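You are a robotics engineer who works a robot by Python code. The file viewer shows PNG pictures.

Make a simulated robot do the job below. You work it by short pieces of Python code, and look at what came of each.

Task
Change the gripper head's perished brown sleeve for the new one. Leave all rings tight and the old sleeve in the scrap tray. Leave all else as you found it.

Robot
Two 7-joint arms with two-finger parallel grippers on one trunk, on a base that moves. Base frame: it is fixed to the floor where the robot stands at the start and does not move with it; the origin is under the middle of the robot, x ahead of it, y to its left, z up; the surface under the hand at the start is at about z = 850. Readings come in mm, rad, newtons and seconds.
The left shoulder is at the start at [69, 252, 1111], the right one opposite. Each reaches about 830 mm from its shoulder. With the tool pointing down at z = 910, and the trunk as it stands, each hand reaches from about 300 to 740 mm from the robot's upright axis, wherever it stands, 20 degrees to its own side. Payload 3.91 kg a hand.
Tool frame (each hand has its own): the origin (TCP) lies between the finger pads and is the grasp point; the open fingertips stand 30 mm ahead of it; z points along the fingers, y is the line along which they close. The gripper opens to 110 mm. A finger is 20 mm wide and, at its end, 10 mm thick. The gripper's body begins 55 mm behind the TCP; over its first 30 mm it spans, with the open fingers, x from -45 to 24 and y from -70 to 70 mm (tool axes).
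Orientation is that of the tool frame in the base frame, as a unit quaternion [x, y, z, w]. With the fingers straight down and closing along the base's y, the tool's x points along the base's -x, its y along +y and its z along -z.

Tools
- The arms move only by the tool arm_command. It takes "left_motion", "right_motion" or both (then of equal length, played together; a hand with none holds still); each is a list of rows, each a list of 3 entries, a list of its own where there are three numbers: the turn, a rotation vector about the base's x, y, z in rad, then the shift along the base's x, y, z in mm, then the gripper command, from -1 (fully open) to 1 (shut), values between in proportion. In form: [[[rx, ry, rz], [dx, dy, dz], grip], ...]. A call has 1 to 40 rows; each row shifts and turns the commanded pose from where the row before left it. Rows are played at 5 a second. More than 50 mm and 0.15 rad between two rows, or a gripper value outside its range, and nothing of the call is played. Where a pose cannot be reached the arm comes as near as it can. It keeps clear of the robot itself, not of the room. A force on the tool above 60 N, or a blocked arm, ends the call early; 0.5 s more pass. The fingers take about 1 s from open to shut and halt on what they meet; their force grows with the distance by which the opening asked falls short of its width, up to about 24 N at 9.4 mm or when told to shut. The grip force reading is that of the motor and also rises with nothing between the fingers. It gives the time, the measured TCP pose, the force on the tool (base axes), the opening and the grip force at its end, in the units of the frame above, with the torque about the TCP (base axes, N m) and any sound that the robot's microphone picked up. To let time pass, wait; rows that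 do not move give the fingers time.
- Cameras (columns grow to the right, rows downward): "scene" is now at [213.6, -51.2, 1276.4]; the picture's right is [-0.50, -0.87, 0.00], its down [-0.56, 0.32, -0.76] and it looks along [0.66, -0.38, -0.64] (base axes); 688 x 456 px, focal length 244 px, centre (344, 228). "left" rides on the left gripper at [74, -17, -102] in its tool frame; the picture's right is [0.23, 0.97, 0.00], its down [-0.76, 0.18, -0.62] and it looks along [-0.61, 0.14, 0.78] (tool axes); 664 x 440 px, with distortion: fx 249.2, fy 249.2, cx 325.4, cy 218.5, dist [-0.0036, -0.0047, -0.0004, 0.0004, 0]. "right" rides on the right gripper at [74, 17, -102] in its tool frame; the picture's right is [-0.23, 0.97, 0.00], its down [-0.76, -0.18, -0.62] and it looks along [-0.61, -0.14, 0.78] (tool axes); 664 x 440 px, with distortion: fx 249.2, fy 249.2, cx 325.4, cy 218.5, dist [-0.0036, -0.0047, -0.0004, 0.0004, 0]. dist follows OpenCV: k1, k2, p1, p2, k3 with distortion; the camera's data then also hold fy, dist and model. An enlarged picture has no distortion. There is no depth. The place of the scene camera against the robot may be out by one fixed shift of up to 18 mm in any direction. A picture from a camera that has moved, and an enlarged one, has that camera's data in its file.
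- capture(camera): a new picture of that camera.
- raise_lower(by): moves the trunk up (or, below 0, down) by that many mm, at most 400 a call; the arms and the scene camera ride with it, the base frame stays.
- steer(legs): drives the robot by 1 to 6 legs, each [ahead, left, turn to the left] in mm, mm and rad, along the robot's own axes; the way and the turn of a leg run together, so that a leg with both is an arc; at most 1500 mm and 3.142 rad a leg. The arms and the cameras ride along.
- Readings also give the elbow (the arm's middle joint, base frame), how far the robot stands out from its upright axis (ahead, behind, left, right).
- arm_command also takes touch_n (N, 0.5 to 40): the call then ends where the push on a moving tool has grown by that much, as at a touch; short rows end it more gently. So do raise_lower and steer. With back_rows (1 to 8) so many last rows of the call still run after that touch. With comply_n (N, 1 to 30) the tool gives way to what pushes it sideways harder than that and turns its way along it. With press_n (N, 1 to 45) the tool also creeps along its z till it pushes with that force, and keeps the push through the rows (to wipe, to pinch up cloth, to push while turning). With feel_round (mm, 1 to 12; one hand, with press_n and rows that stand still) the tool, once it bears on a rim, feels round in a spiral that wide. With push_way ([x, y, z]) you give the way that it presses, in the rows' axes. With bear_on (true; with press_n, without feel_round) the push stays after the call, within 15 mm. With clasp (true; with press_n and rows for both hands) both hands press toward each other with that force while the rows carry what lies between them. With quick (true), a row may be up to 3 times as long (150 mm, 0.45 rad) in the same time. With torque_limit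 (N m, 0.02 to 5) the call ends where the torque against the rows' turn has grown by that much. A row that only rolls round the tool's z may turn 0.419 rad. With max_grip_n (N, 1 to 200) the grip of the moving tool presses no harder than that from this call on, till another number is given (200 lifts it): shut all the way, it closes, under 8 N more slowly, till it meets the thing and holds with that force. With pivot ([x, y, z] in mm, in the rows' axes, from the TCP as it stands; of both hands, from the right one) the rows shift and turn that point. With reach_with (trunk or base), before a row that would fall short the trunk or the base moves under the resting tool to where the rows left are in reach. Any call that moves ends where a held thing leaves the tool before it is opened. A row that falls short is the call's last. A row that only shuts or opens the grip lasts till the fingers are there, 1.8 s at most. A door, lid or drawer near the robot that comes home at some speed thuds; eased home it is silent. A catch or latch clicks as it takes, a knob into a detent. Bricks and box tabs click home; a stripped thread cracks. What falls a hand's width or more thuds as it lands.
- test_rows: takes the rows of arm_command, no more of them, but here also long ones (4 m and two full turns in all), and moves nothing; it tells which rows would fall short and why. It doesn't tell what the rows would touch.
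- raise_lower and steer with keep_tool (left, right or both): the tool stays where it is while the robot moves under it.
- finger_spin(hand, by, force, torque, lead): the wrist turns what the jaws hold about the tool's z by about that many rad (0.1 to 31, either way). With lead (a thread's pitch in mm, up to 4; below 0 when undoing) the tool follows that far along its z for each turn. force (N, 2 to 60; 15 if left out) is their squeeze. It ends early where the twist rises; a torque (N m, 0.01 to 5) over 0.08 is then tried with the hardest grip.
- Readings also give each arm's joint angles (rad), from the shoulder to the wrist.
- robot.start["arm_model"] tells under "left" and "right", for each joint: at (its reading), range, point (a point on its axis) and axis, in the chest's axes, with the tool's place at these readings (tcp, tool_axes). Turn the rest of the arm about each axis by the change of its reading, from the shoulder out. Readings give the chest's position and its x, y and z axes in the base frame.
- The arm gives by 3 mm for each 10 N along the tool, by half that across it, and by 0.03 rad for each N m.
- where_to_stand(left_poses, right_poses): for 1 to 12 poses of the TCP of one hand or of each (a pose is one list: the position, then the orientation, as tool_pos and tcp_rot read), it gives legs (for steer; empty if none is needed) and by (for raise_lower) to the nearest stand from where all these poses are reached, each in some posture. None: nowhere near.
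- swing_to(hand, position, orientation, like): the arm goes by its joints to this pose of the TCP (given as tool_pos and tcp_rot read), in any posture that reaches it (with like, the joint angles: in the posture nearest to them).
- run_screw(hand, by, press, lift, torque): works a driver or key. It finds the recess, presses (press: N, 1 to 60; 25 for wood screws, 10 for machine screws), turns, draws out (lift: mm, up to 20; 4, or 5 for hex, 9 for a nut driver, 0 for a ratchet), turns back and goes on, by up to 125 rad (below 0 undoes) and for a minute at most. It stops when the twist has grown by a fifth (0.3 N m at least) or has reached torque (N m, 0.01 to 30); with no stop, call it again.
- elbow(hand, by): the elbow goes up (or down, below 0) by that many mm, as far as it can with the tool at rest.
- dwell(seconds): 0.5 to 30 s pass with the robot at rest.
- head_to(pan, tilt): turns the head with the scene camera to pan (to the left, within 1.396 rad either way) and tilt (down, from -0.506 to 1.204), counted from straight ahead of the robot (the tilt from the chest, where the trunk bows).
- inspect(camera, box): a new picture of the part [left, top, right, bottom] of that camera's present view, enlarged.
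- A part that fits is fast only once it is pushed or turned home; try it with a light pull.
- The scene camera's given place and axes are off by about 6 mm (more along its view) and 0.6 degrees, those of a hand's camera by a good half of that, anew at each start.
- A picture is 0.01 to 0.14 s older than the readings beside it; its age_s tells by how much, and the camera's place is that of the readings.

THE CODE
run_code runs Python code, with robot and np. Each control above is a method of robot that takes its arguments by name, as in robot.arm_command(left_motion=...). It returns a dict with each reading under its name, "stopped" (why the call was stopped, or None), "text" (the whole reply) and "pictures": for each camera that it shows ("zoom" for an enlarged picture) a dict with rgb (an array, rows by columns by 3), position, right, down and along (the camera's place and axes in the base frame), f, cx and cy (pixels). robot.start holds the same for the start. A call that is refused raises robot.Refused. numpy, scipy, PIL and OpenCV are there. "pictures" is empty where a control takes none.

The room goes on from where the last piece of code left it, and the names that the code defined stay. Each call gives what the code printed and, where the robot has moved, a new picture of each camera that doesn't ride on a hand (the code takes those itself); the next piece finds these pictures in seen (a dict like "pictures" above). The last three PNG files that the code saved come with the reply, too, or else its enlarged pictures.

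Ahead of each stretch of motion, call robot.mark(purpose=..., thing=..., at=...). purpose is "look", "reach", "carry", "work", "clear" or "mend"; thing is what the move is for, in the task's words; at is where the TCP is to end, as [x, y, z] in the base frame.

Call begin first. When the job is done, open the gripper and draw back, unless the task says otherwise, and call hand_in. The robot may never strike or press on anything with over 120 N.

Request:
begin()

```text
The code runs in /workdir/runs/start0.
t: 0.0
left_tool_pos: [430.7, 26.7, 1132.8]
left_tcp_rot: [0.001, 1.0, 0.0, 0.001]
left_wrist_force: [0.2, -0.1, 0.8]
left_moment: [0.01, 0.0, 0.01]
left_finger_gap: 110.0
left_finger_force: 0.1
left_joint angles: [2.307, 0.246, -1.197, 1.663, 1.854, -1.965, 1.517]
left_elbow: [388.5, 307.1, 1196.0]
right_tool_pos: [330.5, -397.4, 1179.0]
right_tcp_rot: [0.0, 1.0, 0.0, 0.0]
right_wrist_force: [-0.3, -1.0, 0.6]
right_moment: [0.0, 0.02, 0.03]
right_finger_gap: 109.8
right_finger_force: 0.0
right_joint angles: [0.627, 2.033, 0.438, 2.007, -0.892, 1.826, -2.538]
right_elbow: [77.2, -546.8, 1275.2]
trunk travel left (down, up): [-375.0, 139.0]
robot x, y, heading: [3.7, -1.2, 0.0]
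stands out: [483.0, 300.0, 374.0, 624.0]
chest position: [52.9, -0.2, 1120.2]
chest axes: [[0.8749, 0.0, -0.4843], [0.0, 1.0, 0.0], [0.4843, 0.0, 0.8749]]
head pan, tilt: [-0.518, 0.7]
at 0 s; pictures: scene
```

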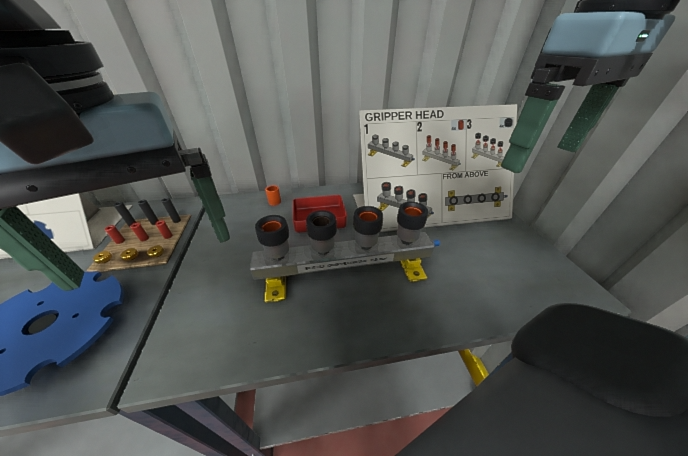

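```python
from PIL import Image
import json
print({k:v for k,v in robot.start.items() if k not in('pictures','text')})
p=robot.start['pictures']['scene']
print({k:v for k,v in p.items() if k!='rgb'})
def sv(im,n): Image.fromarray(np.asarray(im).astype(np.uint8)).save(n)
r=robot.inspect(camera='scene',box=[350,95,530,235]); sv(r['pictures']['zoom']['rgb'],'a.png'); print(r['text'])
r=robot.inspect(camera='scene',box=[240,170,450,310]); sv(r['pictures']['zoom']['rgb'],'b.png'); print(r['text'])
```

```text
{'stopped': None, 't': 0.0, 'left_tool_pos': [430.7, 26.7, 1132.8], 'left_tcp_rot': [0.001, 1.0, 0.0, 0.001], 'left_wrist_force': [0.2, -0.1, 0.8], 'left_moment': [0.01, 0.0, 0.01], 'left_finger_gap': 110.0, 'left_finger_force': 0.1, 'left_joint angles': [2.307, 0.246, -1.197, 1.663, 1.854, -1.965, 1.517], 'left_elbow': [388.5, 307.1, 1196.0], 'right_tool_pos': [330.5, -397.4, 1179.0], 'right_tcp_rot': [0.0, 1.0, 0.0, 0.0], 'right_wrist_force': [-0.3, -1.0, 0.6], 'right_moment': [0.0, 0.02, 0.03], 'right_finger_gap': 109.8, 'right_finger_force': 0.0, 'right_joint angles': [0.627, 2.033, 0.438, 2.007, -0.892, 1.826, -2.538], 'right_elbow': [77.2, -546.8, 1275.2], 'trunk travel left (down, up)': [-375.0, 139.0], 'robot x, y, heading': [3.7, -1.2, 0.0], 'stands out': [483.0, 300.0, 374.0, 624.0], 'chest position': [52.9, -0.2, 1120.2], 'chest axes': [[0.8749, 0.0, -0.4843], [0.0, 1.0, 0.0], [0.4843, 0.0, 0.8749]], 'head pan, tilt': [-0.518, 0.7], 'arm_model': {'left': {'at': [2.30645, 0.24574, -1.19782, 1.66347, 1.85371, -1.96507, 1.51721], 'range': [[-1.15192, 2.96706], [-0.40143, 2.56563], [-2.56563, 2.56563], [0.03491, 2.51327], [-2.86234, 2.86234], [-2.00713, 2.00713], [-3.00197, 3.00197]], 'point': [[20.0, 182.0, 0.0], [20.0, 252.0, 0.0], [91.8, 276.3, 65.0], [257.0,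 305.8, 229.3], [264.3, 220.0, 285.3], [234.4, 27.4, 360.5], [261.1, 27.4, 312.4]], 'axis': [[0.0, -1.0, 0.0], [-0.6711, 0.0, 0.7414], [-0.7191, -0.2432, -0.6509], [0.6906, -0.3534, -0.631], [0.1428, 0.9219, -0.36], [-0.8736, -0.0536, -0.4837], [-0.4844, 0.0, 0.8749]], 'slides': [False, False, False, False, False, False, False], 'tcp': [326.5, 27.4, 194.3], 'tool_axes': [[-0.8749, 0.0, -0.4844], [0.0, 1.0, 0.0], [0.4844, 0.0, -0.8749]]}, 'right': {'at': [0.62588, 2.03383, 0.43808, 2.00783, -0.89221, 1.82579, -2.53736], 'range': [[-1.15192, 2.96706], [-0.40143, 2.56563], [-2.56563, 2.56563], [0.03491, 2.51327], [-2.86234, 2.86234], [-2.00713, 2.00713], [-3.00197, 3.00197]], 'point': [[20.0, -182.0, 0.0], [20.0, -252.0, 0.0], [-6.1, -341.3, 36.1], [-51.7, -544.1, 145.6], [4.1, -511.9, 225.7], [124.0, -396.9, 352.3], [150.7, -396.9, 304.2]], 'axis': [[0.0, -1.0, 0.0], [-0.8104, 0.0, -0.5859], [-0.2617, -0.8947, 0.362], [-0.8185, 0.4044, 0.408], [0.5741, 0.5503, 0.6062], [-0.4977, 0.8225, -0.2753], [0.4843, 0.0001, -0.8749]], 'slides': [False, False, False, False, False, False, False], 'tcp': [216.0, -396.9, 186.1], 'tool_axes': [[-0.8749, -0.0008, -0.4843], [-0.0007, 1.0, -0.0003], [0.4843, 0.0001, -0.8749]]}}}
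{'position': array([ 213.6,  -51.2, 1276.4]), 'right': array([-0.4962, -0.8682,  0.    ]), 'down': array([-0.5597,  0.3199, -0.7644]), 'along': array([ 0.6637, -0.3793, -0.6447]), 'f': 244.0, 'cx': 344.0, 'cy': 228.0, 'age_s': 0.049}
3.26 times; it has an f, cx and cy of its own
3.26 times; it has an f, cx and cy of its own
at 0 s; pictures: a.png, b.png
```

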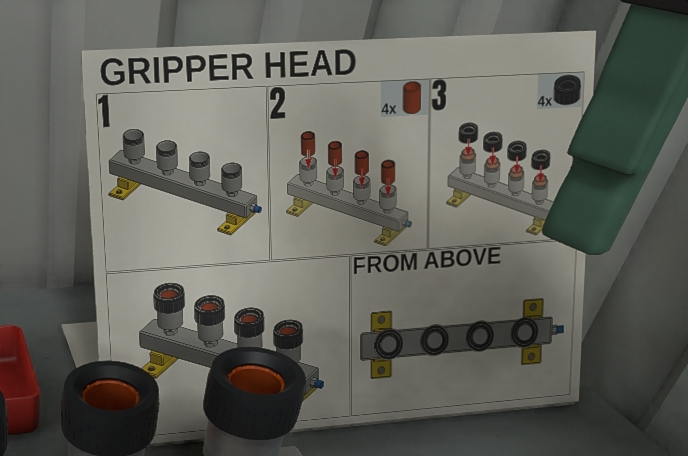

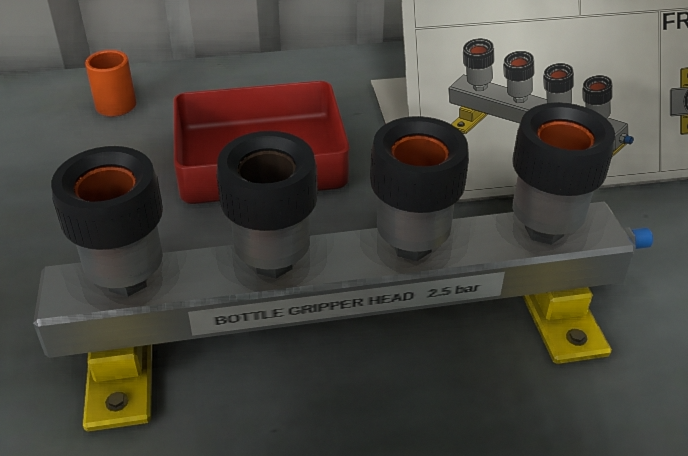

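```python
Z={}
r=robot.inspect(camera='scene',box=[290,195,395,265]); Z['s1']=r['pictures']['zoom']; sv(Z['s1']['rgb'],'a.png'); print(r['text'])
r=robot.capture(camera='left'); Z['l0']=r['pictures']['left']; sv(Z['l0']['rgb'],'b.png'); print({k:v for k,v in Z['l0'].items() if k!='rgb'})
r=robot.capture(camera='right'); Z['r0']=r['pictures']['right']; sv(Z['r0']['rgb'],'c.png'); print({k:v for k,v in Z['r0'].items() if k!='rgb'})
```

```text
6.52 times; it has an f, cx and cy of its own
{'position': array([ 356.9,   10.6, 1234.6]), 'right': array([-2.250e-01,  9.743e-01,  7.000e-04]), 'down': array([0.761 , 0.1753, 0.6246]), 'along': array([ 0.6085,  0.141 , -0.781 ]), 'f': 249.2, 'cx': 325.4, 'cy': 218.5, 'fy': 249.2, 'dist': array([-0.0036, -0.0047, -0.0004,  0.0004,  0.    ]), 'model': 'radial', 'age_s': 0.034}
{'position': array([ 257. , -378.9, 1280.1]), 'right': array([0.2268, 0.9739, 0.0027]), 'down': array([ 0.7611, -0.1789,  0.6234]), 'along': array([ 0.6076, -0.1392, -0.7819]), 'f': 249.2, 'cx': 325.4, 'cy': 218.5, 'fy': 249.2, 'dist': array([-0.0036, -0.0047, -0.0004,  0.0004,  0.    ]), 'model': 'radial', 'age_s': 0.031}
at 0 s; pictures: a.png, b.png, c.png
```

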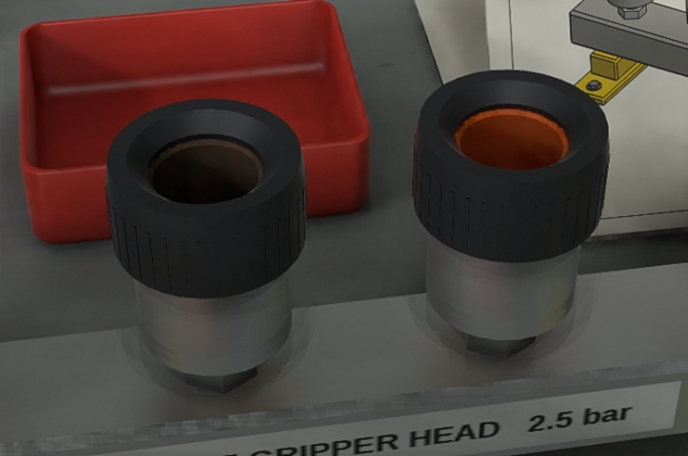

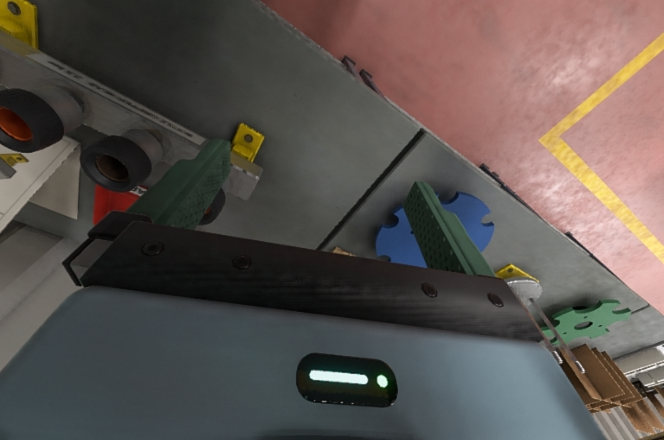

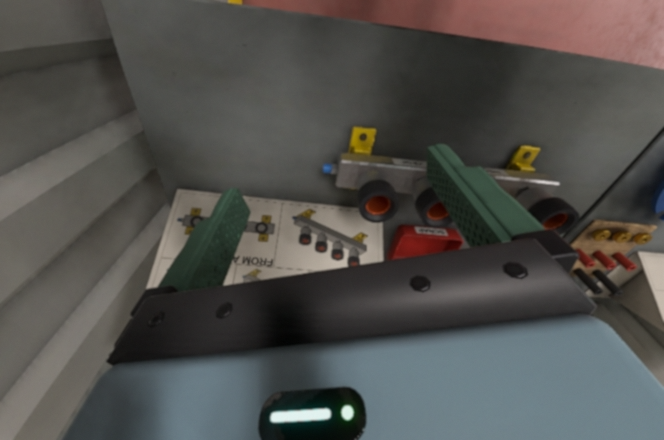

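```python
r=robot.inspect(camera='left',box=[0,60,180,230]); Z['l1']=r['pictures']['zoom']; sv(Z['l1']['rgb'],'a.png'); print(r['text'],{k:v for k,v in Z['l1'].items() if k!='rgb'})
r=robot.inspect(camera='right',box=[310,110,590,280]); Z['r1']=r['pictures']['zoom']; sv(Z['r1']['rgb'],'b.png'); print(r['text'],{k:v for k,v in Z['r1'].items() if k!='rgb'})
r=robot.inspect(camera='scene',box=[245,170,355,245]); Z['s2']=r['pictures']['zoom']; sv(Z['s2']['rgb'],'c.png'); print(r['text'],{k:v for k,v in Z['s2'].items() if k!='rgb'})
```

```text
2.51 times; it has an f, cx and cy of its own {'position': array([ 356.9,   10.6, 1234.6]), 'right': array([-2.250e-01,  9.743e-01,  7.000e-04]), 'down': array([0.761 , 0.1753, 0.6246]), 'along': array([ 0.6085,  0.141 , -0.781 ]), 'f': 625.4, 'cx': 903.6, 'cy': 410.4, 'age_s': 0.034}
2.35 times; it has an f, cx and cy of its own {'position': array([ 257. , -378.9, 1280.1]), 'right': array([0.2268, 0.9739, 0.0027]), 'down': array([ 0.7611, -0.1789,  0.6234]), 'along': array([ 0.6076, -0.1392, -0.7819]), 'f': 584.4, 'cx': 36.1, 'cy': 275.7, 'age_s': 0.031}
6.08 times; it has an f, cx and cy of its own {'position': array([ 213.6,  -51.2, 1276.4]), 'right': array([-0.4962, -0.8682,  0.    ]), 'down': array([-0.5597,  0.3199, -0.7644]), 'along': array([ 0.6637, -0.3793, -0.6447]), 'f': 1483.7, 'cx': 611.5, 'cy': 352.6, 'age_s': 0.049}
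at 0 s; pictures: a.png, b.png, c.png
```

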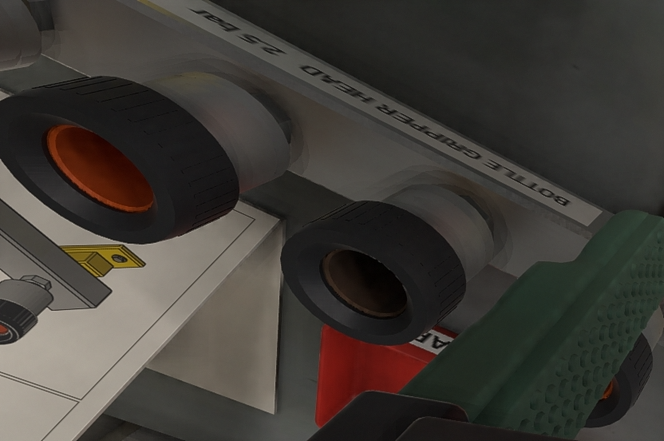

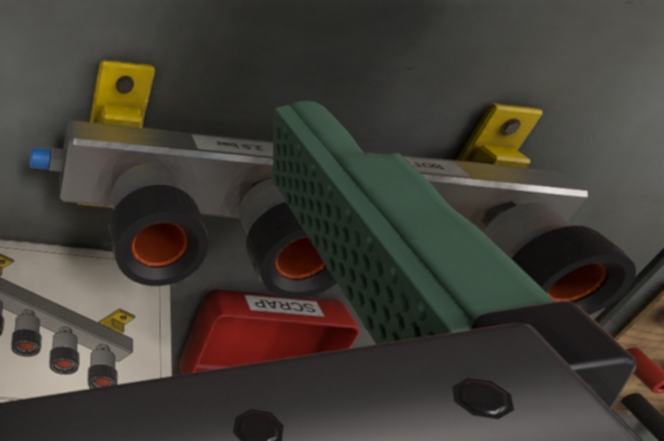

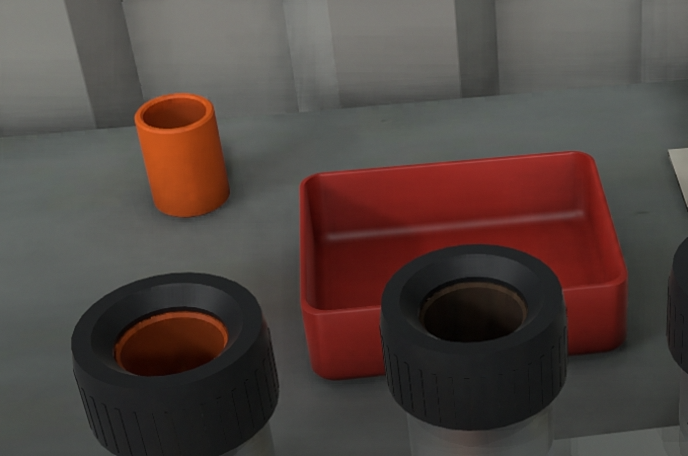

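```python
import cv2
def ray(p,u,v):
    if 'dist' in p and p['dist'] is not None:
        K=np.array([[p['f'],0,p['cx']],[0,p.get('fy',p['f']),p['cy']],[0,0,1]])
        x,y=cv2.undistortPoints(np.array([[[u,v]]],float),K,np.array(p['dist']))[0,0]
    else: x=(u-p['cx'])/p['f']; y=(v-p['cy'])/p['f']
    d=np.array(p['along'])+x*np.array(p['right'])+y*np.array(p['down'])
    return np.array(p['position'],float),d/np.linalg.norm(d)
def onz(p,u,v,z):
    o,d=ray(p,u,v); return o+d*(z-o[2])/d[2]
def tri(*obs):
    A=np.zeros((3,3));b=np.zeros(3);R=[]
    for p,u,v in obs:
        o,d=ray(p,u,v);M=np.eye(3)-np.outer(d,d);A+=M;b+=M@o;R.append((o,M))
    X=np.linalg.solve(A,b)
    return X.round(1),[round(float(np.linalg.norm(M@(X-o))),1) for o,M in R]
def proj(p,X):
    X=np.atleast_2d(np.array(X,float))-np.array(p['position'])
    c=np.stack([X@np.array(p['right']),X@np.array(p['down']),X@np.array(p['along'])],1)
    x=c[:,0]/c[:,2];y=c[:,1]/c[:,2]
    if 'dist' in p and p['dist'] is not None:
        k1,k2,p1,p2,k3=p['dist'];r2=x*x+y*y;s=1+k1*r2+k2*r2*r2+k3*r2**3
        x,y=x*s+2*p1*x*y+p2*(r2+2*x*x),y*s+p1*(r2+2*y*y)+2*p2*x*y
    return np.stack([p['cx']+p['f']*x,p['cy']+p['f']*y],1)
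r=robot.inspect(camera='scene',box=[240,170,450,310]); Z['s0']=r['pictures']['zoom']
S=Z['s0']
print('boltR',tri((S,577,337),(Z['r1'],125,84)))
print('boltL',tri((S,116,401),(Z['r1'],511,126),(Z['l0'],248,138)))
print('boltR',tri((S,577,337),(Z['r1'],125,84),(Z['l0'],14,8)))
print('sl4',tri((S,565,136),(Z['r1'],159,244)))
print('sl3',tri((S,420,151),(Z['l1'],100,168)))
print('sl2',tri((S,266,166),(Z['l1'],365,283)))
print('sl1',tri((S,105,184),(Z['r1'],577,282)))
for n,(u,v) in dict(bR=(577,337),bL=(116,401),newb=(114,105)).items(): print(n,onz(S,u,v,855))
```

```text
boltR (array([ 423.8, -350.2,  868.6]), [2.9, 2.9])
boltL (array([519.8, -72.8, 870.9]), [5.3, 2.6, 3.5])
boltR (array([ 424.3, -349.9,  864.3]), [4.8, 1.7, 3.6])
sl4 (array([ 472.8, -352.3,  998.1]), [2.7, 2.7])
sl3 (array([ 497.6, -263.5, 1001.8]), [4.4, 4.4])
sl2 (array([ 525.4, -181. , 1004. ]), [4.8, 4.8])
sl1 (array([ 557. , -104. , 1003.1]), [2.7, 2.7])
bR [ 434.10561716 -360.53761001  855.        ]
bL [538.63974897 -75.27209723 855.        ]
newb [ 859.37257408 -174.80360314  855.        ]
at 0 s; pictures: 010_zoom.png
```

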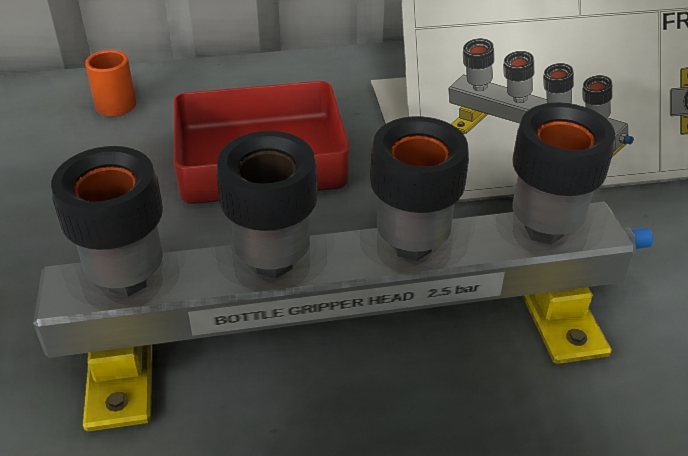

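```python
def zoom(cam,box,key,fn=None):
    r=robot.inspect(camera=cam,box=box); Z[key]=r['pictures']['zoom']
    if fn: sv(Z[key]['rgb'],fn)
    return Z[key]
zoom('left',[190,100,300,210],'l2','a.png')
zoom('left',[0,0,100,66],'l3','b.png')
zoom('scene',[160,140,270,250],'s3','c.png')
```

```text
at 0 s; pictures: a.png, b.png, c.png
```

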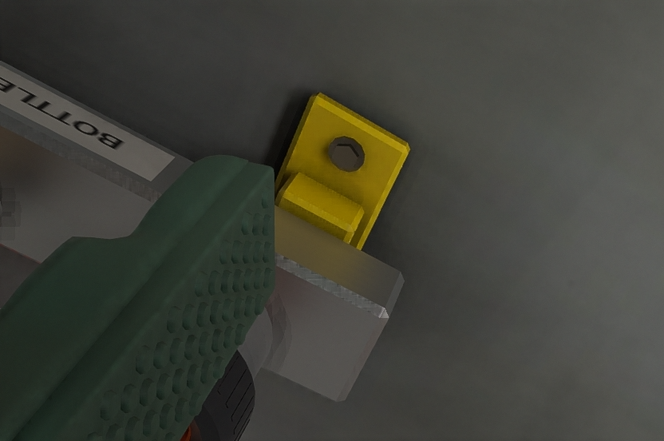

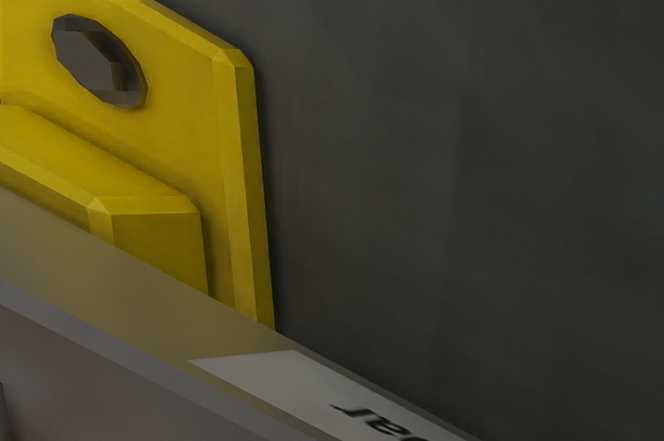

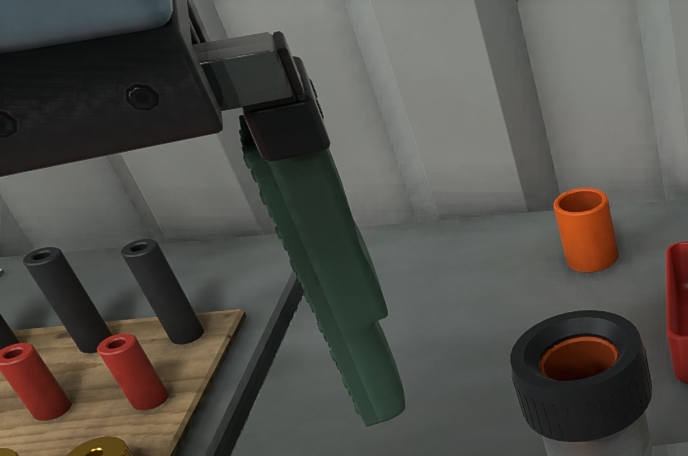

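```python
zoom('scene',[490,80,630,180],'s4','a.png')
zoom('scene',[240,240,340,310],'s5','b.png')
zoom('scene',[360,195,460,295],'s6','c.png')
```

```text
at 0 s; pictures: a.png, b.png, c.png
```

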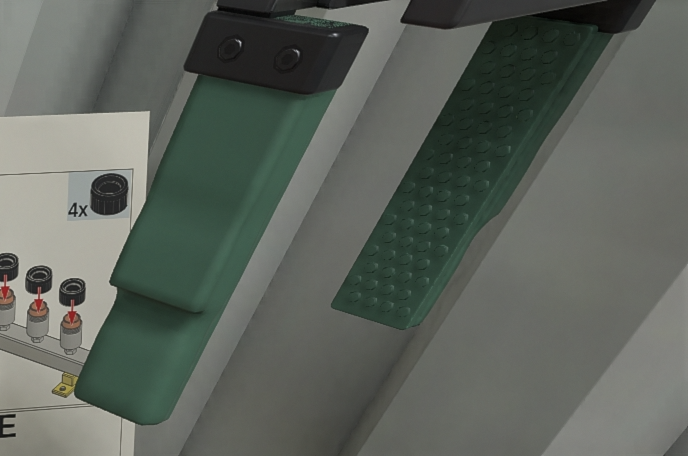

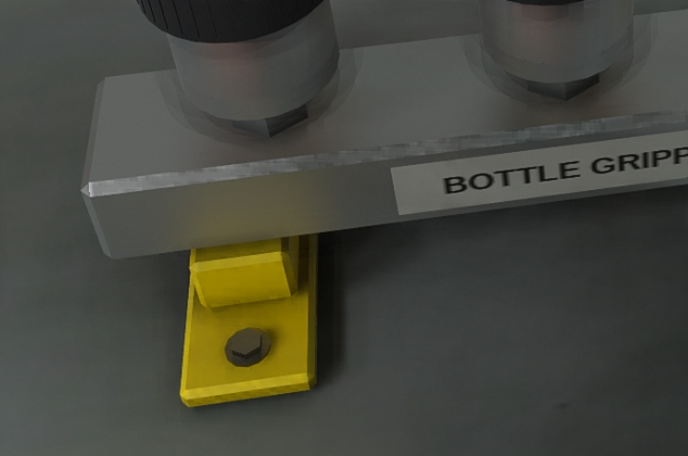

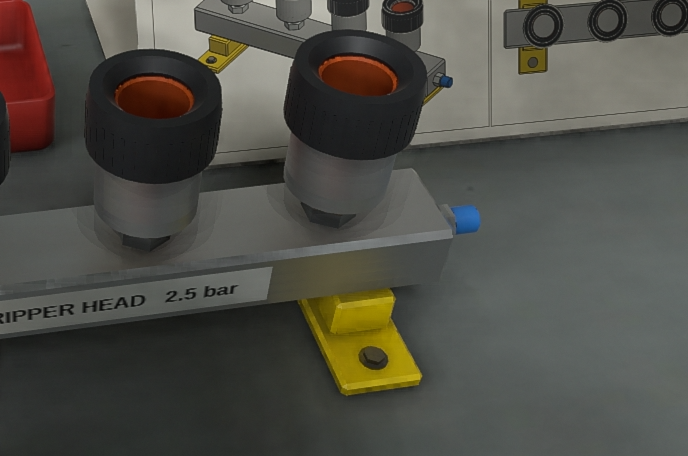

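```python
from scipy.optimize import least_squares
from scipy.spatial.transform import Rotation as Rot
obs={
'boltL':[('s5',247,343),('l2',346,156),('r1',511,127)],
'boltR':[('s6',374,355),('l3',85,67),('r1',125,84)],
'labLT':[('s5',391,168),('l2',152,181)],
'labLB':[('s5',399,215),('l2',175,157)],
'labRT':[('s6',272,267),('l3',187,361),('r1',198,148)],
'labRB':[('s6',268,300),('l3',296,350),('r1',191,135)],
'barTL':[('s5',88,192),('l2',386,315),('r1',586,194)],
'sl4':[('s6',358,76),('r1',159,244)],
'sl3':[('s6',155,97),('l1',100,168)],
'sl2':[('s1',206,172),('l1',365,283)],
}
known=[(('s4',331,307),[340.5,-452.4,1149]),(('s4',408,329),[320.5,-452.4,1149]),(('s3',364,426),[420.7,-28.3,1102.8])]
names=list(obs)
def adj(p,c):
    q=dict(p);R=Rot.from_rotvec(c[3:]).as_matrix()
    q['position']=np.array(p['position'])+c[:3]
    for k in('right','down','along'): q[k]=R@np.array(p[k])
    return q
def res(x,kw=1):
    C=dict(s=x[:6],l=x[6:12],r=x[12:18]);o=[]
    o+=list(C['s'][:3]/10)+list(C['s'][3:]/0.008)
    for k in 'lr': o+=list(C[k][:3]/2.5)+list(C[k][3:]/0.005)
    for i,n in enumerate(names):
        X=x[18+3*i:21+3*i]
        for k,u,v in obs[n]:
            p=adj(Z[k],C[k[0]]);o+=list((proj(p,X)[0]-[u,v])/p['f']/0.0015)
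    for (k,u,v),X in known:
        p=adj(Z[k],C[k[0]]);o+=list(kw*(proj(p,X)[0]-[u,v])/p['f']/0.008)
    return np.array(o)
x0=np.concatenate([np.zeros(18)]+[tri(*[(Z[k],u,v) for k,u,v in obs[n]])[0] for n in names])
for kw in(0,1):
    s=least_squares(res,x0,args=(kw,),x_scale='jac');x=s.x
    print(kw,s.cost,x[:18].reshape(3,6).round(4))
    for i,n in enumerate(names): print(n,x[18+3*i:21+3*i].round(1))
    print(res(x,1)[-6:].round(2))
Cs=x[:6].copy()
```

```text
0 7.439067261675191 [[-7.7173e+00  3.6113e+00 -3.7674e+00 -4.0000e-03  3.0000e-04  4.0000e-03]
 [ 2.5040e-01 -9.2400e-02  2.1729e+00  3.0000e-04  8.0000e-04 -9.0000e-04]
 [ 2.3200e-01 -1.3340e-01 -1.9373e+00 -1.7000e-03  0.0000e+00 -8.0000e-04]]
boltL [521.9 -71.9 863.6]
boltR [ 423.4 -351.6  863.2]
labLT [ 524.3 -125.   911.5]
labLB [ 523.9 -124.9  890.7]
labRT [ 459.  -311.7  910.2]
labRB [ 459.3 -312.1  887.8]
barTL [556.5 -44.2 914.8]
sl4 [ 472.1 -353.4  993. ]
sl3 [ 498.6 -267.   995.8]
sl2 [ 527.9 -183.7  996.3]
[ 1.44 -0.61  1.53 -0.35  0.68  0.37]
1 7.983469555576603 [[-9.8149e+00  2.9254e+00 -3.4131e+00 -5.8000e-03 -1.4000e-03  4.3000e-03]
 [-5.8430e-01 -5.0570e-01  2.8783e+00 -1.7000e-03  1.6000e-03 -1.9000e-03]
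 [-2.6170e-01 -7.3670e-01 -1.7594e+00 -2.2000e-03  8.0000e-04 -1.3000e-03]]
boltL [520.9 -73.2 864. ]
boltR [ 421.9 -352.6  864.8]
labLT [ 523.3 -126.4  912. ]
labLB [ 522.8 -126.3  891.3]
labRT [ 457.6 -312.8  911.4]
labRB [ 457.8 -313.2  889.1]
barTL [555.6 -45.5 915. ]
sl4 [ 470.4 -354.3  994.5]
sl3 [ 497.5 -268.5  996.5]
sl2 [ 527.  -185.1  996.8]
[ 0.24 -0.31  0.24 -0.06  0.15  0.21]
at 0 s; pictures: none, as the robot has not moved
```

```python
def SC(k): return adj(Z[k],Cs)
CL=x[6:12].copy();CR=x[12:18].copy()
Z['sc']=robot.start['pictures']['scene']
zoom('scene',[255,178,291,212],'s7','a.png')
for zt in (850,855):
    print('zt',zt)
    for n,(k,u,v) in dict(newfront=('s2',192,216),trayFL=('s2',322,379),trayFR=('s2',620,349),edge1=('sc',120,411),edge2=('sc',300,378),edge3=('sc',500,342),seam1=('sc',112,405),seam2=('sc',195,225),back1=('s2',20,137),back2=('s2',660,85),cardL=('s6',215,166),cardR=('s6',680,122),footL=('s5',186,406),footR=('s6',421,385)).items():
        print(n,onz(SC(k),u,v,zt).round(1))
for zt in (880,885,890):
    print(zt,[onz(SC('s2'),u,v,zt).round(1) for u,v in[(303,176),(592,151),(628,282),(302,314)]])
print('trayFL',tri((SC('s2'),302,314),(adj(Z['r1'],CR),360,331)))
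print({k:v for k,v in Z['s7'].items() if k!='rgb'})
```

```text
zt 850
newfront [ 837.3 -168.7  850. ]
trayFL [ 688.8 -180.3  850. ]
trayFR [ 643.3 -303.4  850. ]
edge1 [445.7 178.2 850. ]
edge2 [359.8 -59.9 850. ]
edge3 [ 241.8 -383.5  850. ]
seam1 [460.  189.1 850. ]
seam2 [852.6  50.  850. ]
back1 [ 954.4 -110.8  850. ]
back2 [ 835.2 -439.3  850. ]
cardL [ 581.8 -379.5  850. ]
cardR [ 476.  -653.5  850. ]
footL [519.1 -51.  850. ]
footR [ 404.7 -370.   850. ]
zt 855
newfront [ 829.8 -167.3  855. ]
trayFL [ 683.1 -178.7  855. ]
trayFR [ 638.1 -300.4  855. ]
edge1 [442.9 175.5 855. ]
edge2 [357.9 -59.8 855. ]
edge3 [ 241.4 -379.5  855. ]
seam1 [457.  186.2 855. ]
seam2 [845.   48.8 855. ]
back1 [ 945.6 -110.1  855. ]
back2 [ 827.8 -434.6  855. ]
cardL [ 577.3 -375.6  855. ]
cardR [ 472.8 -646.3  855. ]
footL [515.4 -51.  855. ]
footR [ 402.4 -366.2  855. ]
880 [array([ 799.3, -216.9,  880. ]), array([ 751.3, -349. ,  880. ]), array([ 650.2, -311.1,  880. ]), array([ 698.4, -178.8,  880. ])]
885 [array([ 791.7, -214.7,  885. ]), array([ 744.3, -345.2,  885. ]), array([ 644.5, -307.8,  885. ]), array([ 692.1, -177.1,  885. ])]
890 [array([ 784.1, -212.6,  890. ]), array([ 737.4, -341.3,  890. ]), array([ 638.9, -304.5,  890. ]), array([ 685.8, -175.5,  890. ])]
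trayFL (array([ 687.5, -175.6,  890.1]), [1.2, 1.2])
{'position': array([ 213.6,  -51.2, 1276.4]), 'right': array([-0.4962, -0.8682,  0.    ]), 'down': array([-0.5597,  0.3199, -0.7644]), 'along': array([ 0.6637, -0.3793, -0.6447]), 'f': 3272.9, 'cx': 1296.2, 'cy': 670.6, 'age_s': 0.049}
at 0 s; pictures: a.png
```

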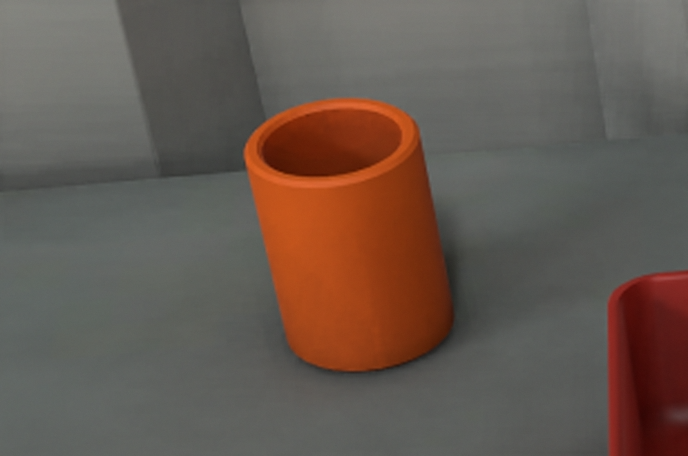

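```python
def circ(c,r,n=360):
    t=np.linspace(0,2*np.pi,n);return np.stack([c[0]+r*np.cos(t),c[1]+r*np.sin(t),np.full(n,c[2])],1)
def cd(p,c,r,pts):
    P=proj(p,circ(c,r,1500));return [np.min(np.linalg.norm(P-np.array(q),axis=1)) for q in pts]
def fitc(p,pts,z):
    P=np.array([onz(p,u,v,z) for u,v in pts])[:,:2]
    A=np.c_[2*P,np.ones(len(P))];s=np.linalg.lstsq(A,(P**2).sum(1),rcond=None)[0]
    r=np.sqrt(s[2]+s[0]**2+s[1]**2);return np.r_[s[:2],z].round(1),round(r,2),(np.linalg.norm(P-s[:2],axis=1)-r).round(1)
top=[(245,153),(270,119),(310,102),(350,98),(395,106),(419,130),(400,163),(350,186),(310,189),(270,181)]
bot=[(290,349),(315,366),(355,372),(400,364),(435,346),(453,322)]
print(fitc(SC('s7'),bot,852))
for z in(895,900,905,910): print(fitc(SC('s7'),top,z))
inn=[(260,152),(290,120),(340,109),(385,116),(402,134),(380,162),(320,177),(280,170)]
print(fitc(SC('s7'),inn,905))
def over(p,cs,fn):
    im=np.ascontiguousarray(p['rgb']).astype(np.uint8).copy()
    im=(255*(im/255.)**0.65).astype(np.uint8)
    for c,r in cs:
        P=proj(p,circ(c,r,90))
        for q in P: cv2.circle(im,(int(round(q[0])),int(round(q[1]))),0,(0,255,0),-1)
    sv(im,fn)
zoom('scene',[298,203,346,263],'s8'); over(SC('s8'),[],'a.png')
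zoom('left',[72,128,162,200],'l4'); over(Z['l4'],[],'b.png')
```

```text
(array([ 851.8, -173.3,  852. ]), np.float64(18.76), array([-0. , -0. ,  0.1, -0.1, -0.1,  0.1]))
(array([ 860.3, -175.2,  895. ]), np.float64(19.3), array([-0.5, -0.2,  0.5,  0.2, -0.1, -0.3, -0.4,  0.6,  0.3, -0.2]))
(array([ 851.6, -173.5,  900. ]), np.float64(19.05), array([-0.5, -0.2,  0.5,  0.2, -0.1, -0.3, -0.4,  0.6,  0.3, -0.2]))
(array([ 842.9, -171.9,  905. ]), np.float64(18.79), array([-0.5, -0.2,  0.5,  0.2, -0.1, -0.3, -0.4,  0.6,  0.3, -0.2]))
(array([ 834.2, -170.2,  910. ]), np.float64(18.54), array([-0.5, -0.2,  0.5,  0.2, -0.1, -0.3, -0.4,  0.6,  0.3, -0.2]))
(array([ 843. , -171.8,  905. ]), np.float64(14.56), array([ 0.5,  0. , -0.4, -0.1,  0.4,  0.1, -0.3, -0.3]))
at 0 s; pictures: a.png, b.png
```

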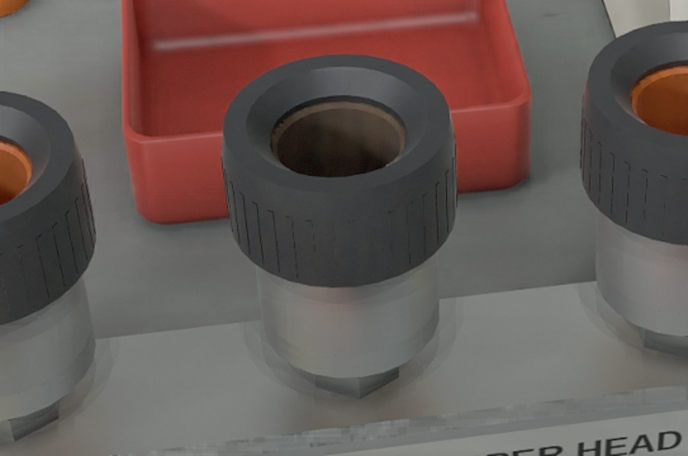

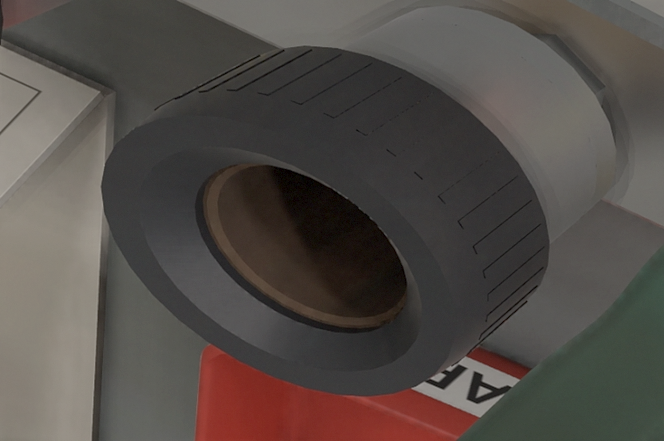

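```python
pS=SC('s8');pL=adj(Z['l4'],CL)
# inner edge of flat top (funnel start)
sI=[(246,124),(262,93),(300,73),(340,67),(390,76),(422,100),(430,120),(415,152),(380,170),(330,177),(280,167)]
lI=[(138,200),(150,165),(190,147),(250,152),(330,188),(400,255),(422,310),(405,355),(350,370),(270,350),(190,295)]
sO=[(223,130),(245,85),(290,61),(340,54),(400,66),(440,95),(451,125),(430,170),(380,197),(330,202),(270,190),(235,163)]
lO=[(102,185),(120,142),(180,113),(260,120),(350,165),(420,240),(452,320),(432,372),(370,395),(280,380),(190,325),(120,245)]
def f(a): return np.r_[cd(pS,a[:3],a[3],sI),cd(pL,a[:3],a[3],lI),cd(pS,a[:3],a[4],sO),cd(pL,a[:3],a[4],lO)]
s=least_squares(f,[527,-184,1004,22,27],diff_step=1e-4);print(s.x.round(1),np.round(s.fun,1))
c=s.x[:3]
bo=[(232,232),(260,268),(300,284),(340,288),(400,274),(440,245)]
for z in(968,972,976,980): print(fitc(pS,bo,z))
cupb=[(262,330),(290,364),(340,379),(400,366),(435,335)]
for z in(925,930,935): print(fitc(pS,cupb,z))
sl=[(273,145),(290,116),(340,102),(385,112),(405,138)]
for z in(992,996,1000): print(fitc(pS,sl,z))
```

```text
[ 528.1 -185.8 1001.4   21.6   27.1] [1.6 2.5 1.7 1.  0.1 0.7 1.  1.4 1.  2.1 1.3 1.5 2.8 0.5 3.3 4.4 3.7 0.7
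 2.7 1.1 0.7 1.8 1.  2.4 2.4 1.  2.2 3.5 0.9 5.9 8.8 7.4 6.1 2.7 1.  3.5
 0.5 2.6 1.3 5.3 5.1 2.4 0.5 2.2 1.4 1.7]
(array([ 533.7, -187.3,  968. ]), np.float64(27.94), array([-0. ,  0. , -0.1,  0.1, -0.1,  0. ]))
(array([ 529.4, -185.5,  972. ]), np.float64(27.57), array([-0. ,  0. , -0.1,  0.1, -0.1,  0. ]))
(array([ 525. , -183.7,  976. ]), np.float64(27.2), array([-0. ,  0. , -0. ,  0.1, -0.1,  0. ]))
(array([ 520.7, -181.9,  980. ]), np.float64(26.84), array([-0. ,  0. , -0. ,  0.1, -0.1,  0. ]))
(array([ 540.7, -190.9,  925. ]), np.float64(24.25), array([ 0.1, -0.2,  0.2, -0.1,  0. ]))
(array([ 535.8, -188.8,  930. ]), np.float64(23.9), array([ 0.1, -0.2,  0.2, -0.1,  0. ]))
(array([ 531. , -186.8,  935. ]), np.float64(23.55), array([ 0.1, -0.2,  0.2, -0.1,  0. ]))
(array([ 532. , -187.1,  992. ]), np.float64(16.06), array([-0.1,  0.2, -0.1, -0.1,  0.1]))
(array([ 527.4, -185.1,  996. ]), np.float64(15.83), array([-0.1,  0.2, -0.1, -0.1,  0.1]))
(array([ 522.7, -183.2, 1000. ]), np.float64(15.6), array([-0.1,  0.2, -0.1, -0.1,  0.1]))
at 0 s; pictures: none, as the robot has not moved
```

```python
def qdown(yaw,tilt=0):
    R=Rot.from_euler('z',yaw)*Rot.from_euler('y',-tilt)*Rot.from_quat([0,1,0,0]);return R.as_quat().round(5).tolist()
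ring=[528,-185.5,1005];new=[852,-173,905];tray=[712,-260,915]
def P(p,yaw,t=0): return list(p)+qdown(yaw,t)
for name,kw in dict(
 Lring=dict(left_poses=[P(ring,-0.35)]),
 Rring=dict(right_poses=[P(ring,-0.35)]),
 Rnew=dict(right_poses=[P(new,0)]),
 Lnew=dict(left_poses=[P(new,-0.35)]),
 Rtray=dict(right_poses=[P(tray,0)]),
 A=dict(left_poses=[P(ring,-0.35),P([528,-185,1060],-0.35)],right_poses=[P(ring,-0.35),P(tray,-0.35),P(new,-0.35),P([528,-185,1070],-0.35)]),
 B=dict(right_poses=[P(ring,-0.35),P([528,-185,1060],-0.35)],left_poses=[P(ring,-0.35),P(tray,-0.35),P(new,-0.35),P([528,-185,1070],-0.35)]),
 C=dict(right_poses=[P(ring,-0.35),P(tray,-0.35),P(new,-0.35),P([528,-185,1070],-0.35)]),
 Rnew30=dict(right_poses=[P(new,0,0.5)]),
 Rnew45=dict(right_poses=[P(new,0,0.8)]),
).items():
    try: r=robot.where_to_stand(**kw);print(name,r['text'])
    except Exception as e: print(name,'ERR',e)
```

```text
Lring legs: [[75.0, -150.0, 0.0]]
by: 0.0
Rring legs: []
by: 0.0
Rnew legs: [[150.0, 0.0, 0.0], [0.0, 0.0, 0.524]]
by: 0.0
Lnew legs: [[225.0, -150.0, 0.0], [0.0, 0.0, -0.524]]
by: 0.0
Rtray legs: [[150.0, 0.0, 0.0]]
by: 0.0
A legs: [[150.0, -150.0, 0.0], [0.0, 0.0, 0.262]]
by: 0.0
B legs: [[225.0, -150.0, 0.0], [0.0, 0.0, -0.524]]
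by: 100.0
C legs: [[150.0, 75.0, 0.0], [0.0, 0.0, 0.524]]
by: -100.0
Rnew30 legs: [[225.0, -75.0, 0.0]]
by: 0.0
Rnew45 legs: [[150.0, 0.0, 0.0]]
by: 0.0
at 0 s; pictures: scene
```

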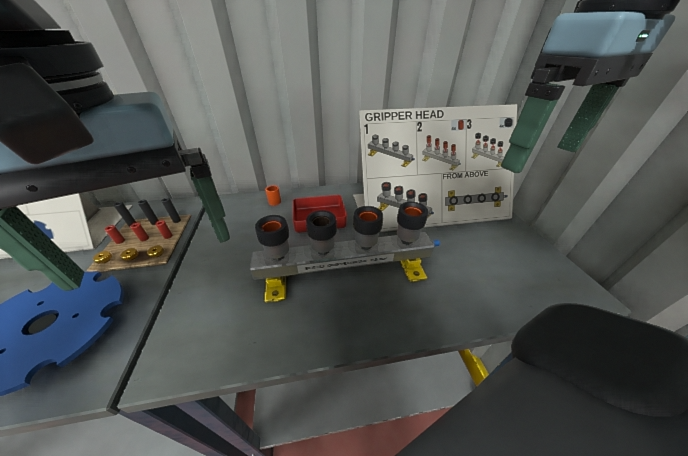

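```python
zoom('scene',[90,300,520,456],'s9');over(Z['s9'],[],'a.png')
zoom('left',[230,0,664,280],'l5');over(Z['l5'],[],'b.png')
zoom('right',[100,0,664,140],'r5');over(Z['r5'],[],'c.png')
th=-0.347;ex=np.array([np.cos(th),np.sin(th),0]);ey=np.array([-np.sin(th),np.cos(th),0])
def T(p): return np.array([p@ex,p@ey,p[2]]).round(0)
for z in(0,100,200,300,400,500,600):
    print(z,[T(onz(SC('sc'),u,v,z)) for u,v in[(260,447),(450,408),(255,392)]])
print([T(onz(SC('sc'),u,v,852)) for u,v in[(120,411),(300,378),(500,342),(630,315),(567,257)]])
```

```text
0 [array([442., 312.,   0.]), array([ 436., -486.,    0.]), array([638., 352.,   0.])]
100 [array([424., 290., 100.]), array([ 418., -446.,  100.]), array([604., 326., 100.])]
200 [array([406., 267., 200.]), array([ 400., -406.,  200.]), array([570., 300., 200.])]
300 [array([387., 244., 300.]), array([ 382., -366.,  300.]), array([537., 275., 300.])]
400 [array([369., 222., 400.]), array([ 365., -326.,  400.]), array([503., 249., 400.])]
500 [array([350., 199., 500.]), array([ 347., -285.,  500.]), array([469., 223., 500.])]
600 [array([332., 176., 600.]), array([ 329., -245.,  600.]), array([435., 197., 600.])]
[array([358., 318., 852.]), array([358.,  66., 852.]), array([ 357., -277.,  852.]), array([ 363., -554.,  852.]), array([ 513., -565.,  852.])]
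at 0 s; pictures: a.png, b.png, c.png
```

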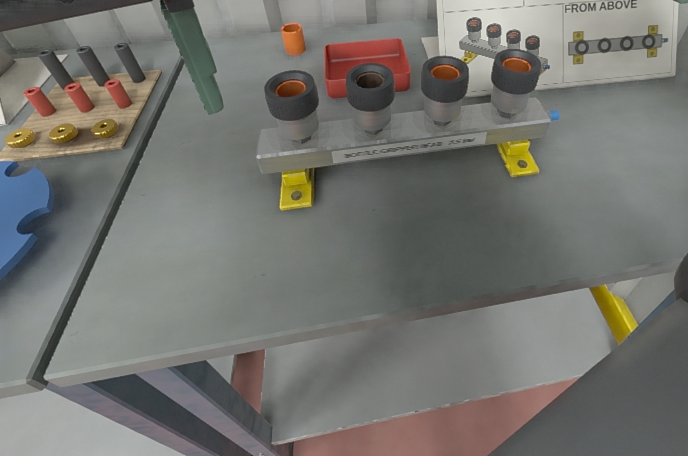

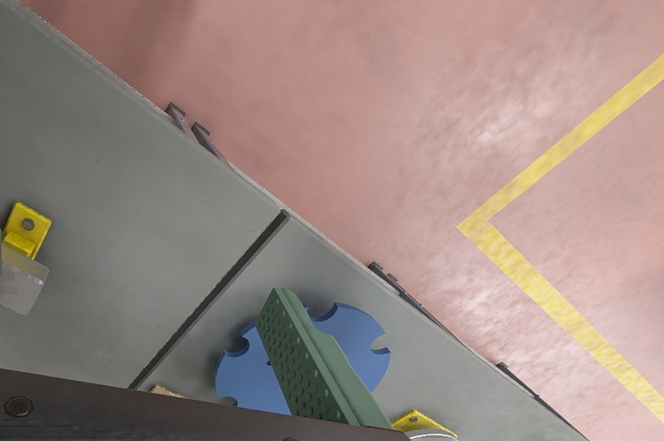

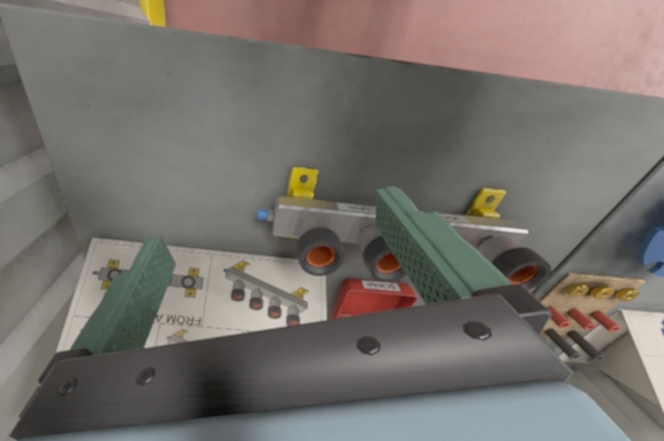

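```python
st=robot.start
def rowto(p0,q0,p1,q1,g):
    rv=(Rot.from_quat(q1)*Rot.from_quat(q0).inv()).as_rotvec()
    return [rv.tolist(),(np.array(p1,float)-np.array(p0,float)).tolist(),g]
for tgt,t in[(new,0),(new,0.5),(new,0.9),([752,-173,905],0),([752,-173,905],0.3),([752,-173,905],0.5),(tray,0),(tray,0.4)]:
    r=robot.test_rows(right_motion=[rowto(st['right_tool_pos'],st['right_tcp_rot'],tgt,qdown(0,t),-1)]);print(tgt,t,r['text'])
r=robot.test_rows(left_motion=[rowto(st['left_tool_pos'],st['left_tcp_rot'],ring,qdown(-0.5,0),-1)]);print(r['text'])
```

```text
[852, -173, 905] 0 right hand would fall short: row 1 (row 1: joint 2 at its end (1 is at the shoulder); short by 268.0 mm and 0.0 rad; no clear posture reaches the last pose from here; it does with the base 200.0 mm ahead and 0.0 to the left; with reach_with the robot looks for a place from which the rows are in reach)
[852, -173, 905] 0.5 right hand would fall short: row 1 (row 1: joint 2 at its end (1 is at the shoulder); short by 203.0 mm and 0.157 rad; no clear posture reaches the last pose from here; it does with the base 100.0 mm ahead and 0.0 to the left and the trunk moved by -150.0; with reach_with the robot looks for a place from which the rows are in reach)
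[852, -173, 905] 0.9 right hand would fall short: row 1 (row 1: joint 2 at its end (1 is at the shoulder); short by 145.0 mm and 0.209 rad; the last pose is in reach with the trunk moved by -50.0 mm; with reach_with the robot looks for a place from which the rows are in reach)
[752, -173, 905] 0 right hand would fall short: row 1 (row 1: joint 2 at its end (1 is at the shoulder); short by 173.0 mm and 0.0 rad; no clear posture reaches the last pose from here; it does with the base 100.0 mm ahead and 0.0 to the left; it does with the tool turned by [0.0, -0.524, 0.0] rad about the base axes; with reach_with the robot looks for a place from which the rows are in reach)
[752, -173, 905] 0.3 right hand would fall short: row 1 (row 1: joint 2 at its end (1 is at the shoulder); short by 129.0 mm and 0.07 rad; another posture of the arm reaches the last pose; with reach_with the robot looks for a place from which the rows are in reach)
[752, -173, 905] 0.5 right hand would fall short: row 1 (row 1: joint 2 at its end (1 is at the shoulder); short by 98.0 mm and 0.087 rad; another posture of the arm reaches the last pose; with reach_with the robot looks for a place from which the rows are in reach)
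[712, -260, 915] 0 right hand would fall short: row 1 (row 1: joint 2 at its end (1 is at the shoulder); short by 88.0 mm and 0.0 rad; another posture of the arm reaches the last pose; with reach_with the robot looks for a place from which the rows are in reach)
[712, -260, 915] 0.4 right hand would fall short: row 1 (row 1: joint 2 at its end (1 is at the shoulder); short by 6.0 mm and 0.0 rad; another posture of the arm reaches the last pose; with reach_with the robot looks for a place from which the rows are in reach)
left hand would fall short: row 1 (row 1: the arm would meet the robot's body; short by 73.0 mm and 0.14 rad; no clear posture reaches the last pose from here; it does with the base 0.0 mm ahead and -100.0 to the left; it does with the tool turned by [-0.244, -0.454, 0.0] rad about the base axes; with reach_with the robot looks for a place from which the rows are in reach)
at 0 s; pictures: scene
```

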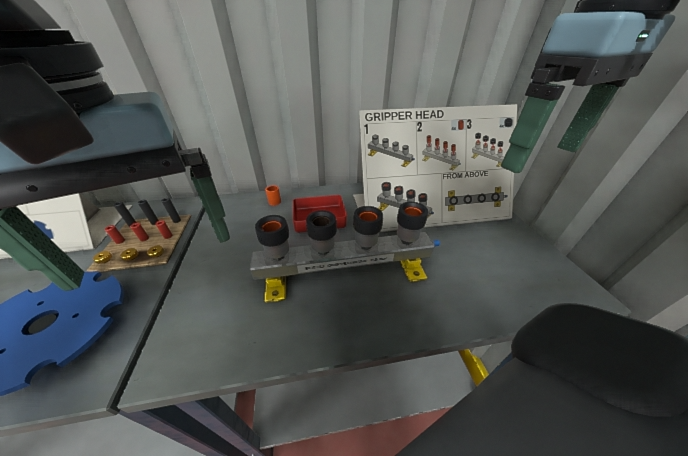

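```python
robot.mark(purpose='look',thing='room between the base and the table',at=st['right_tool_pos'])
r=robot.head_to(pan=-0.3,tilt=1.2);print(r['text'])
```

```text
t: 1.3
left_tool_pos: [430.7, 26.7, 1132.8]
left_tcp_rot: [0.001, 1.0, 0.0, 0.001]
left_wrist_force: [0.1, 0.3, 0.3]
left_moment: [0.03, -0.01, -0.01]
left_finger_gap: 110.0
left_finger_force: 0.0
left_joint angles: [2.306, 0.246, -1.197, 1.663, 1.854, -1.965, 1.517]
left_elbow: [388.5, 307.1, 1196.0]
right_tool_pos: [330.5, -397.4, 1179.0]
right_tcp_rot: [0.0, 1.0, 0.0, 0.0]
right_wrist_force: [0.7, 0.5, 1.3]
right_moment: [0.01, 0.04, -0.03]
right_finger_gap: 109.8
right_finger_force: 0.1
right_joint angles: [0.627, 2.033, 0.438, 2.007, -0.892, 1.826, -2.538]
right_elbow: [77.2, -546.8, 1275.2]
trunk travel left (down, up): [-375.0, 139.0]
robot x, y, heading: [3.7, -1.2, 0.0]
stands out: [483.0, 300.0, 374.0, 624.0]
chest position: [52.9, -0.2, 1120.2]
chest axes: [[0.8749, 0.0, -0.4843], [0.0, 1.0, 0.0], [0.4843, 0.0, 0.8749]]
head pan, tilt: [-0.302, 1.199]
at 1 s; pictures: scene
```

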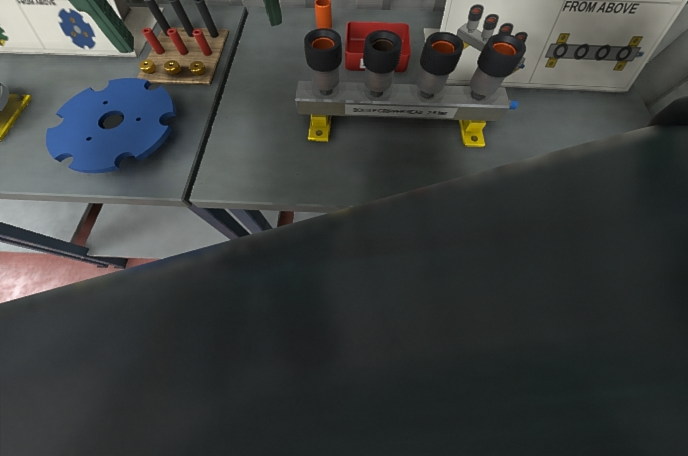

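```python
Z['sc2']=seen['scene'];print({k:v for k,v in Z['sc2'].items() if k!='rgb'})
L5=adj(Z['l5'],CL);R5=adj(Z['r5'],CR)
print('feet',[T(onz(L5,u,v,0)) for u,v in[(170,102),(186,113),(196,121),(211,132)]])
print('edge',[T(onz(L5,u,v,852)) for u,v in[(100,88),(283,212)]],[T(onz(R5,u,v,852)) for u,v in[(5,6),(300,45),(600,86),(45,150),(75,240)]])
for z in (0,100,200,300,400):
    print(z,'yel',T(onz(R5,143,3,z)),T(onz(R5,163,3,z)),[T(onz(SC('s9'),u,v,z)) for u,v in[(591,290),(607,286),(619,342),(636,328)]])
zoom('right',[0,0,260,260],'r6');over(Z['r6'],[],'a.png')
over(Z['sc'],[],'b.png')
zoom('right',[330,0,664,70],'r7');over(Z['r7'],[],'c.png')
```

```text
{'position': array([ 185.7,  -19.2, 1233.6]), 'right': array([-0.2966, -0.955 ,  0.    ]), 'down': array([-0.8899,  0.2764, -0.3628]), 'along': array([ 0.3465, -0.1076, -0.9319]), 'f': 244.0, 'cx': 344.0, 'cy': 228.0, 'age_s': 0.046}
feet [array([385., 261.,   0.]), array([382., 315.,   0.]), array([382., 351.,   0.]), array([380., 406.,   0.])]
edge [array([373., 114., 852.]), array([363., 327., 852.])] [array([ 369., -554.,  852.]), array([ 365., -224.,  852.]), array([360., 162., 852.]), array([ 523., -564.,  852.]), array([ 676., -565.,  852.])]
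0 yel [ 307. -667.    0.] [ 299. -602.    0.] [array([ 646., -649.,    0.]), array([ 649., -705.,    0.]), array([ 498., -652.,    0.]), array([ 523., -723.,    0.])]
100 yel [ 312. -636.  100.] [ 305. -576.  100.] [array([ 612., -596.,  100.]), array([ 614., -648.,  100.]), array([ 475., -599.,  100.]), array([ 499., -664.,  100.])]
200 yel [ 317. -605.  200.] [ 310. -550.  200.] [array([ 577., -543.,  200.]), array([ 580., -591.,  200.]), array([ 453., -546.,  200.]), array([ 474., -605.,  200.])]
300 yel [ 322. -574.  300.] [ 316. -524.  300.] [array([ 543., -490.,  300.]), array([ 545., -534.,  300.]), array([ 430., -493.,  300.]), array([ 449., -547.,  300.])]
400 yel [ 327. -543.  400.] [ 321. -498.  400.] [array([ 508., -437.,  400.]), array([ 510., -476.,  400.]), array([ 407., -440.,  400.]), array([ 424., -488.,  400.])]
at 1 s; pictures: a.png, b.png, c.png
```

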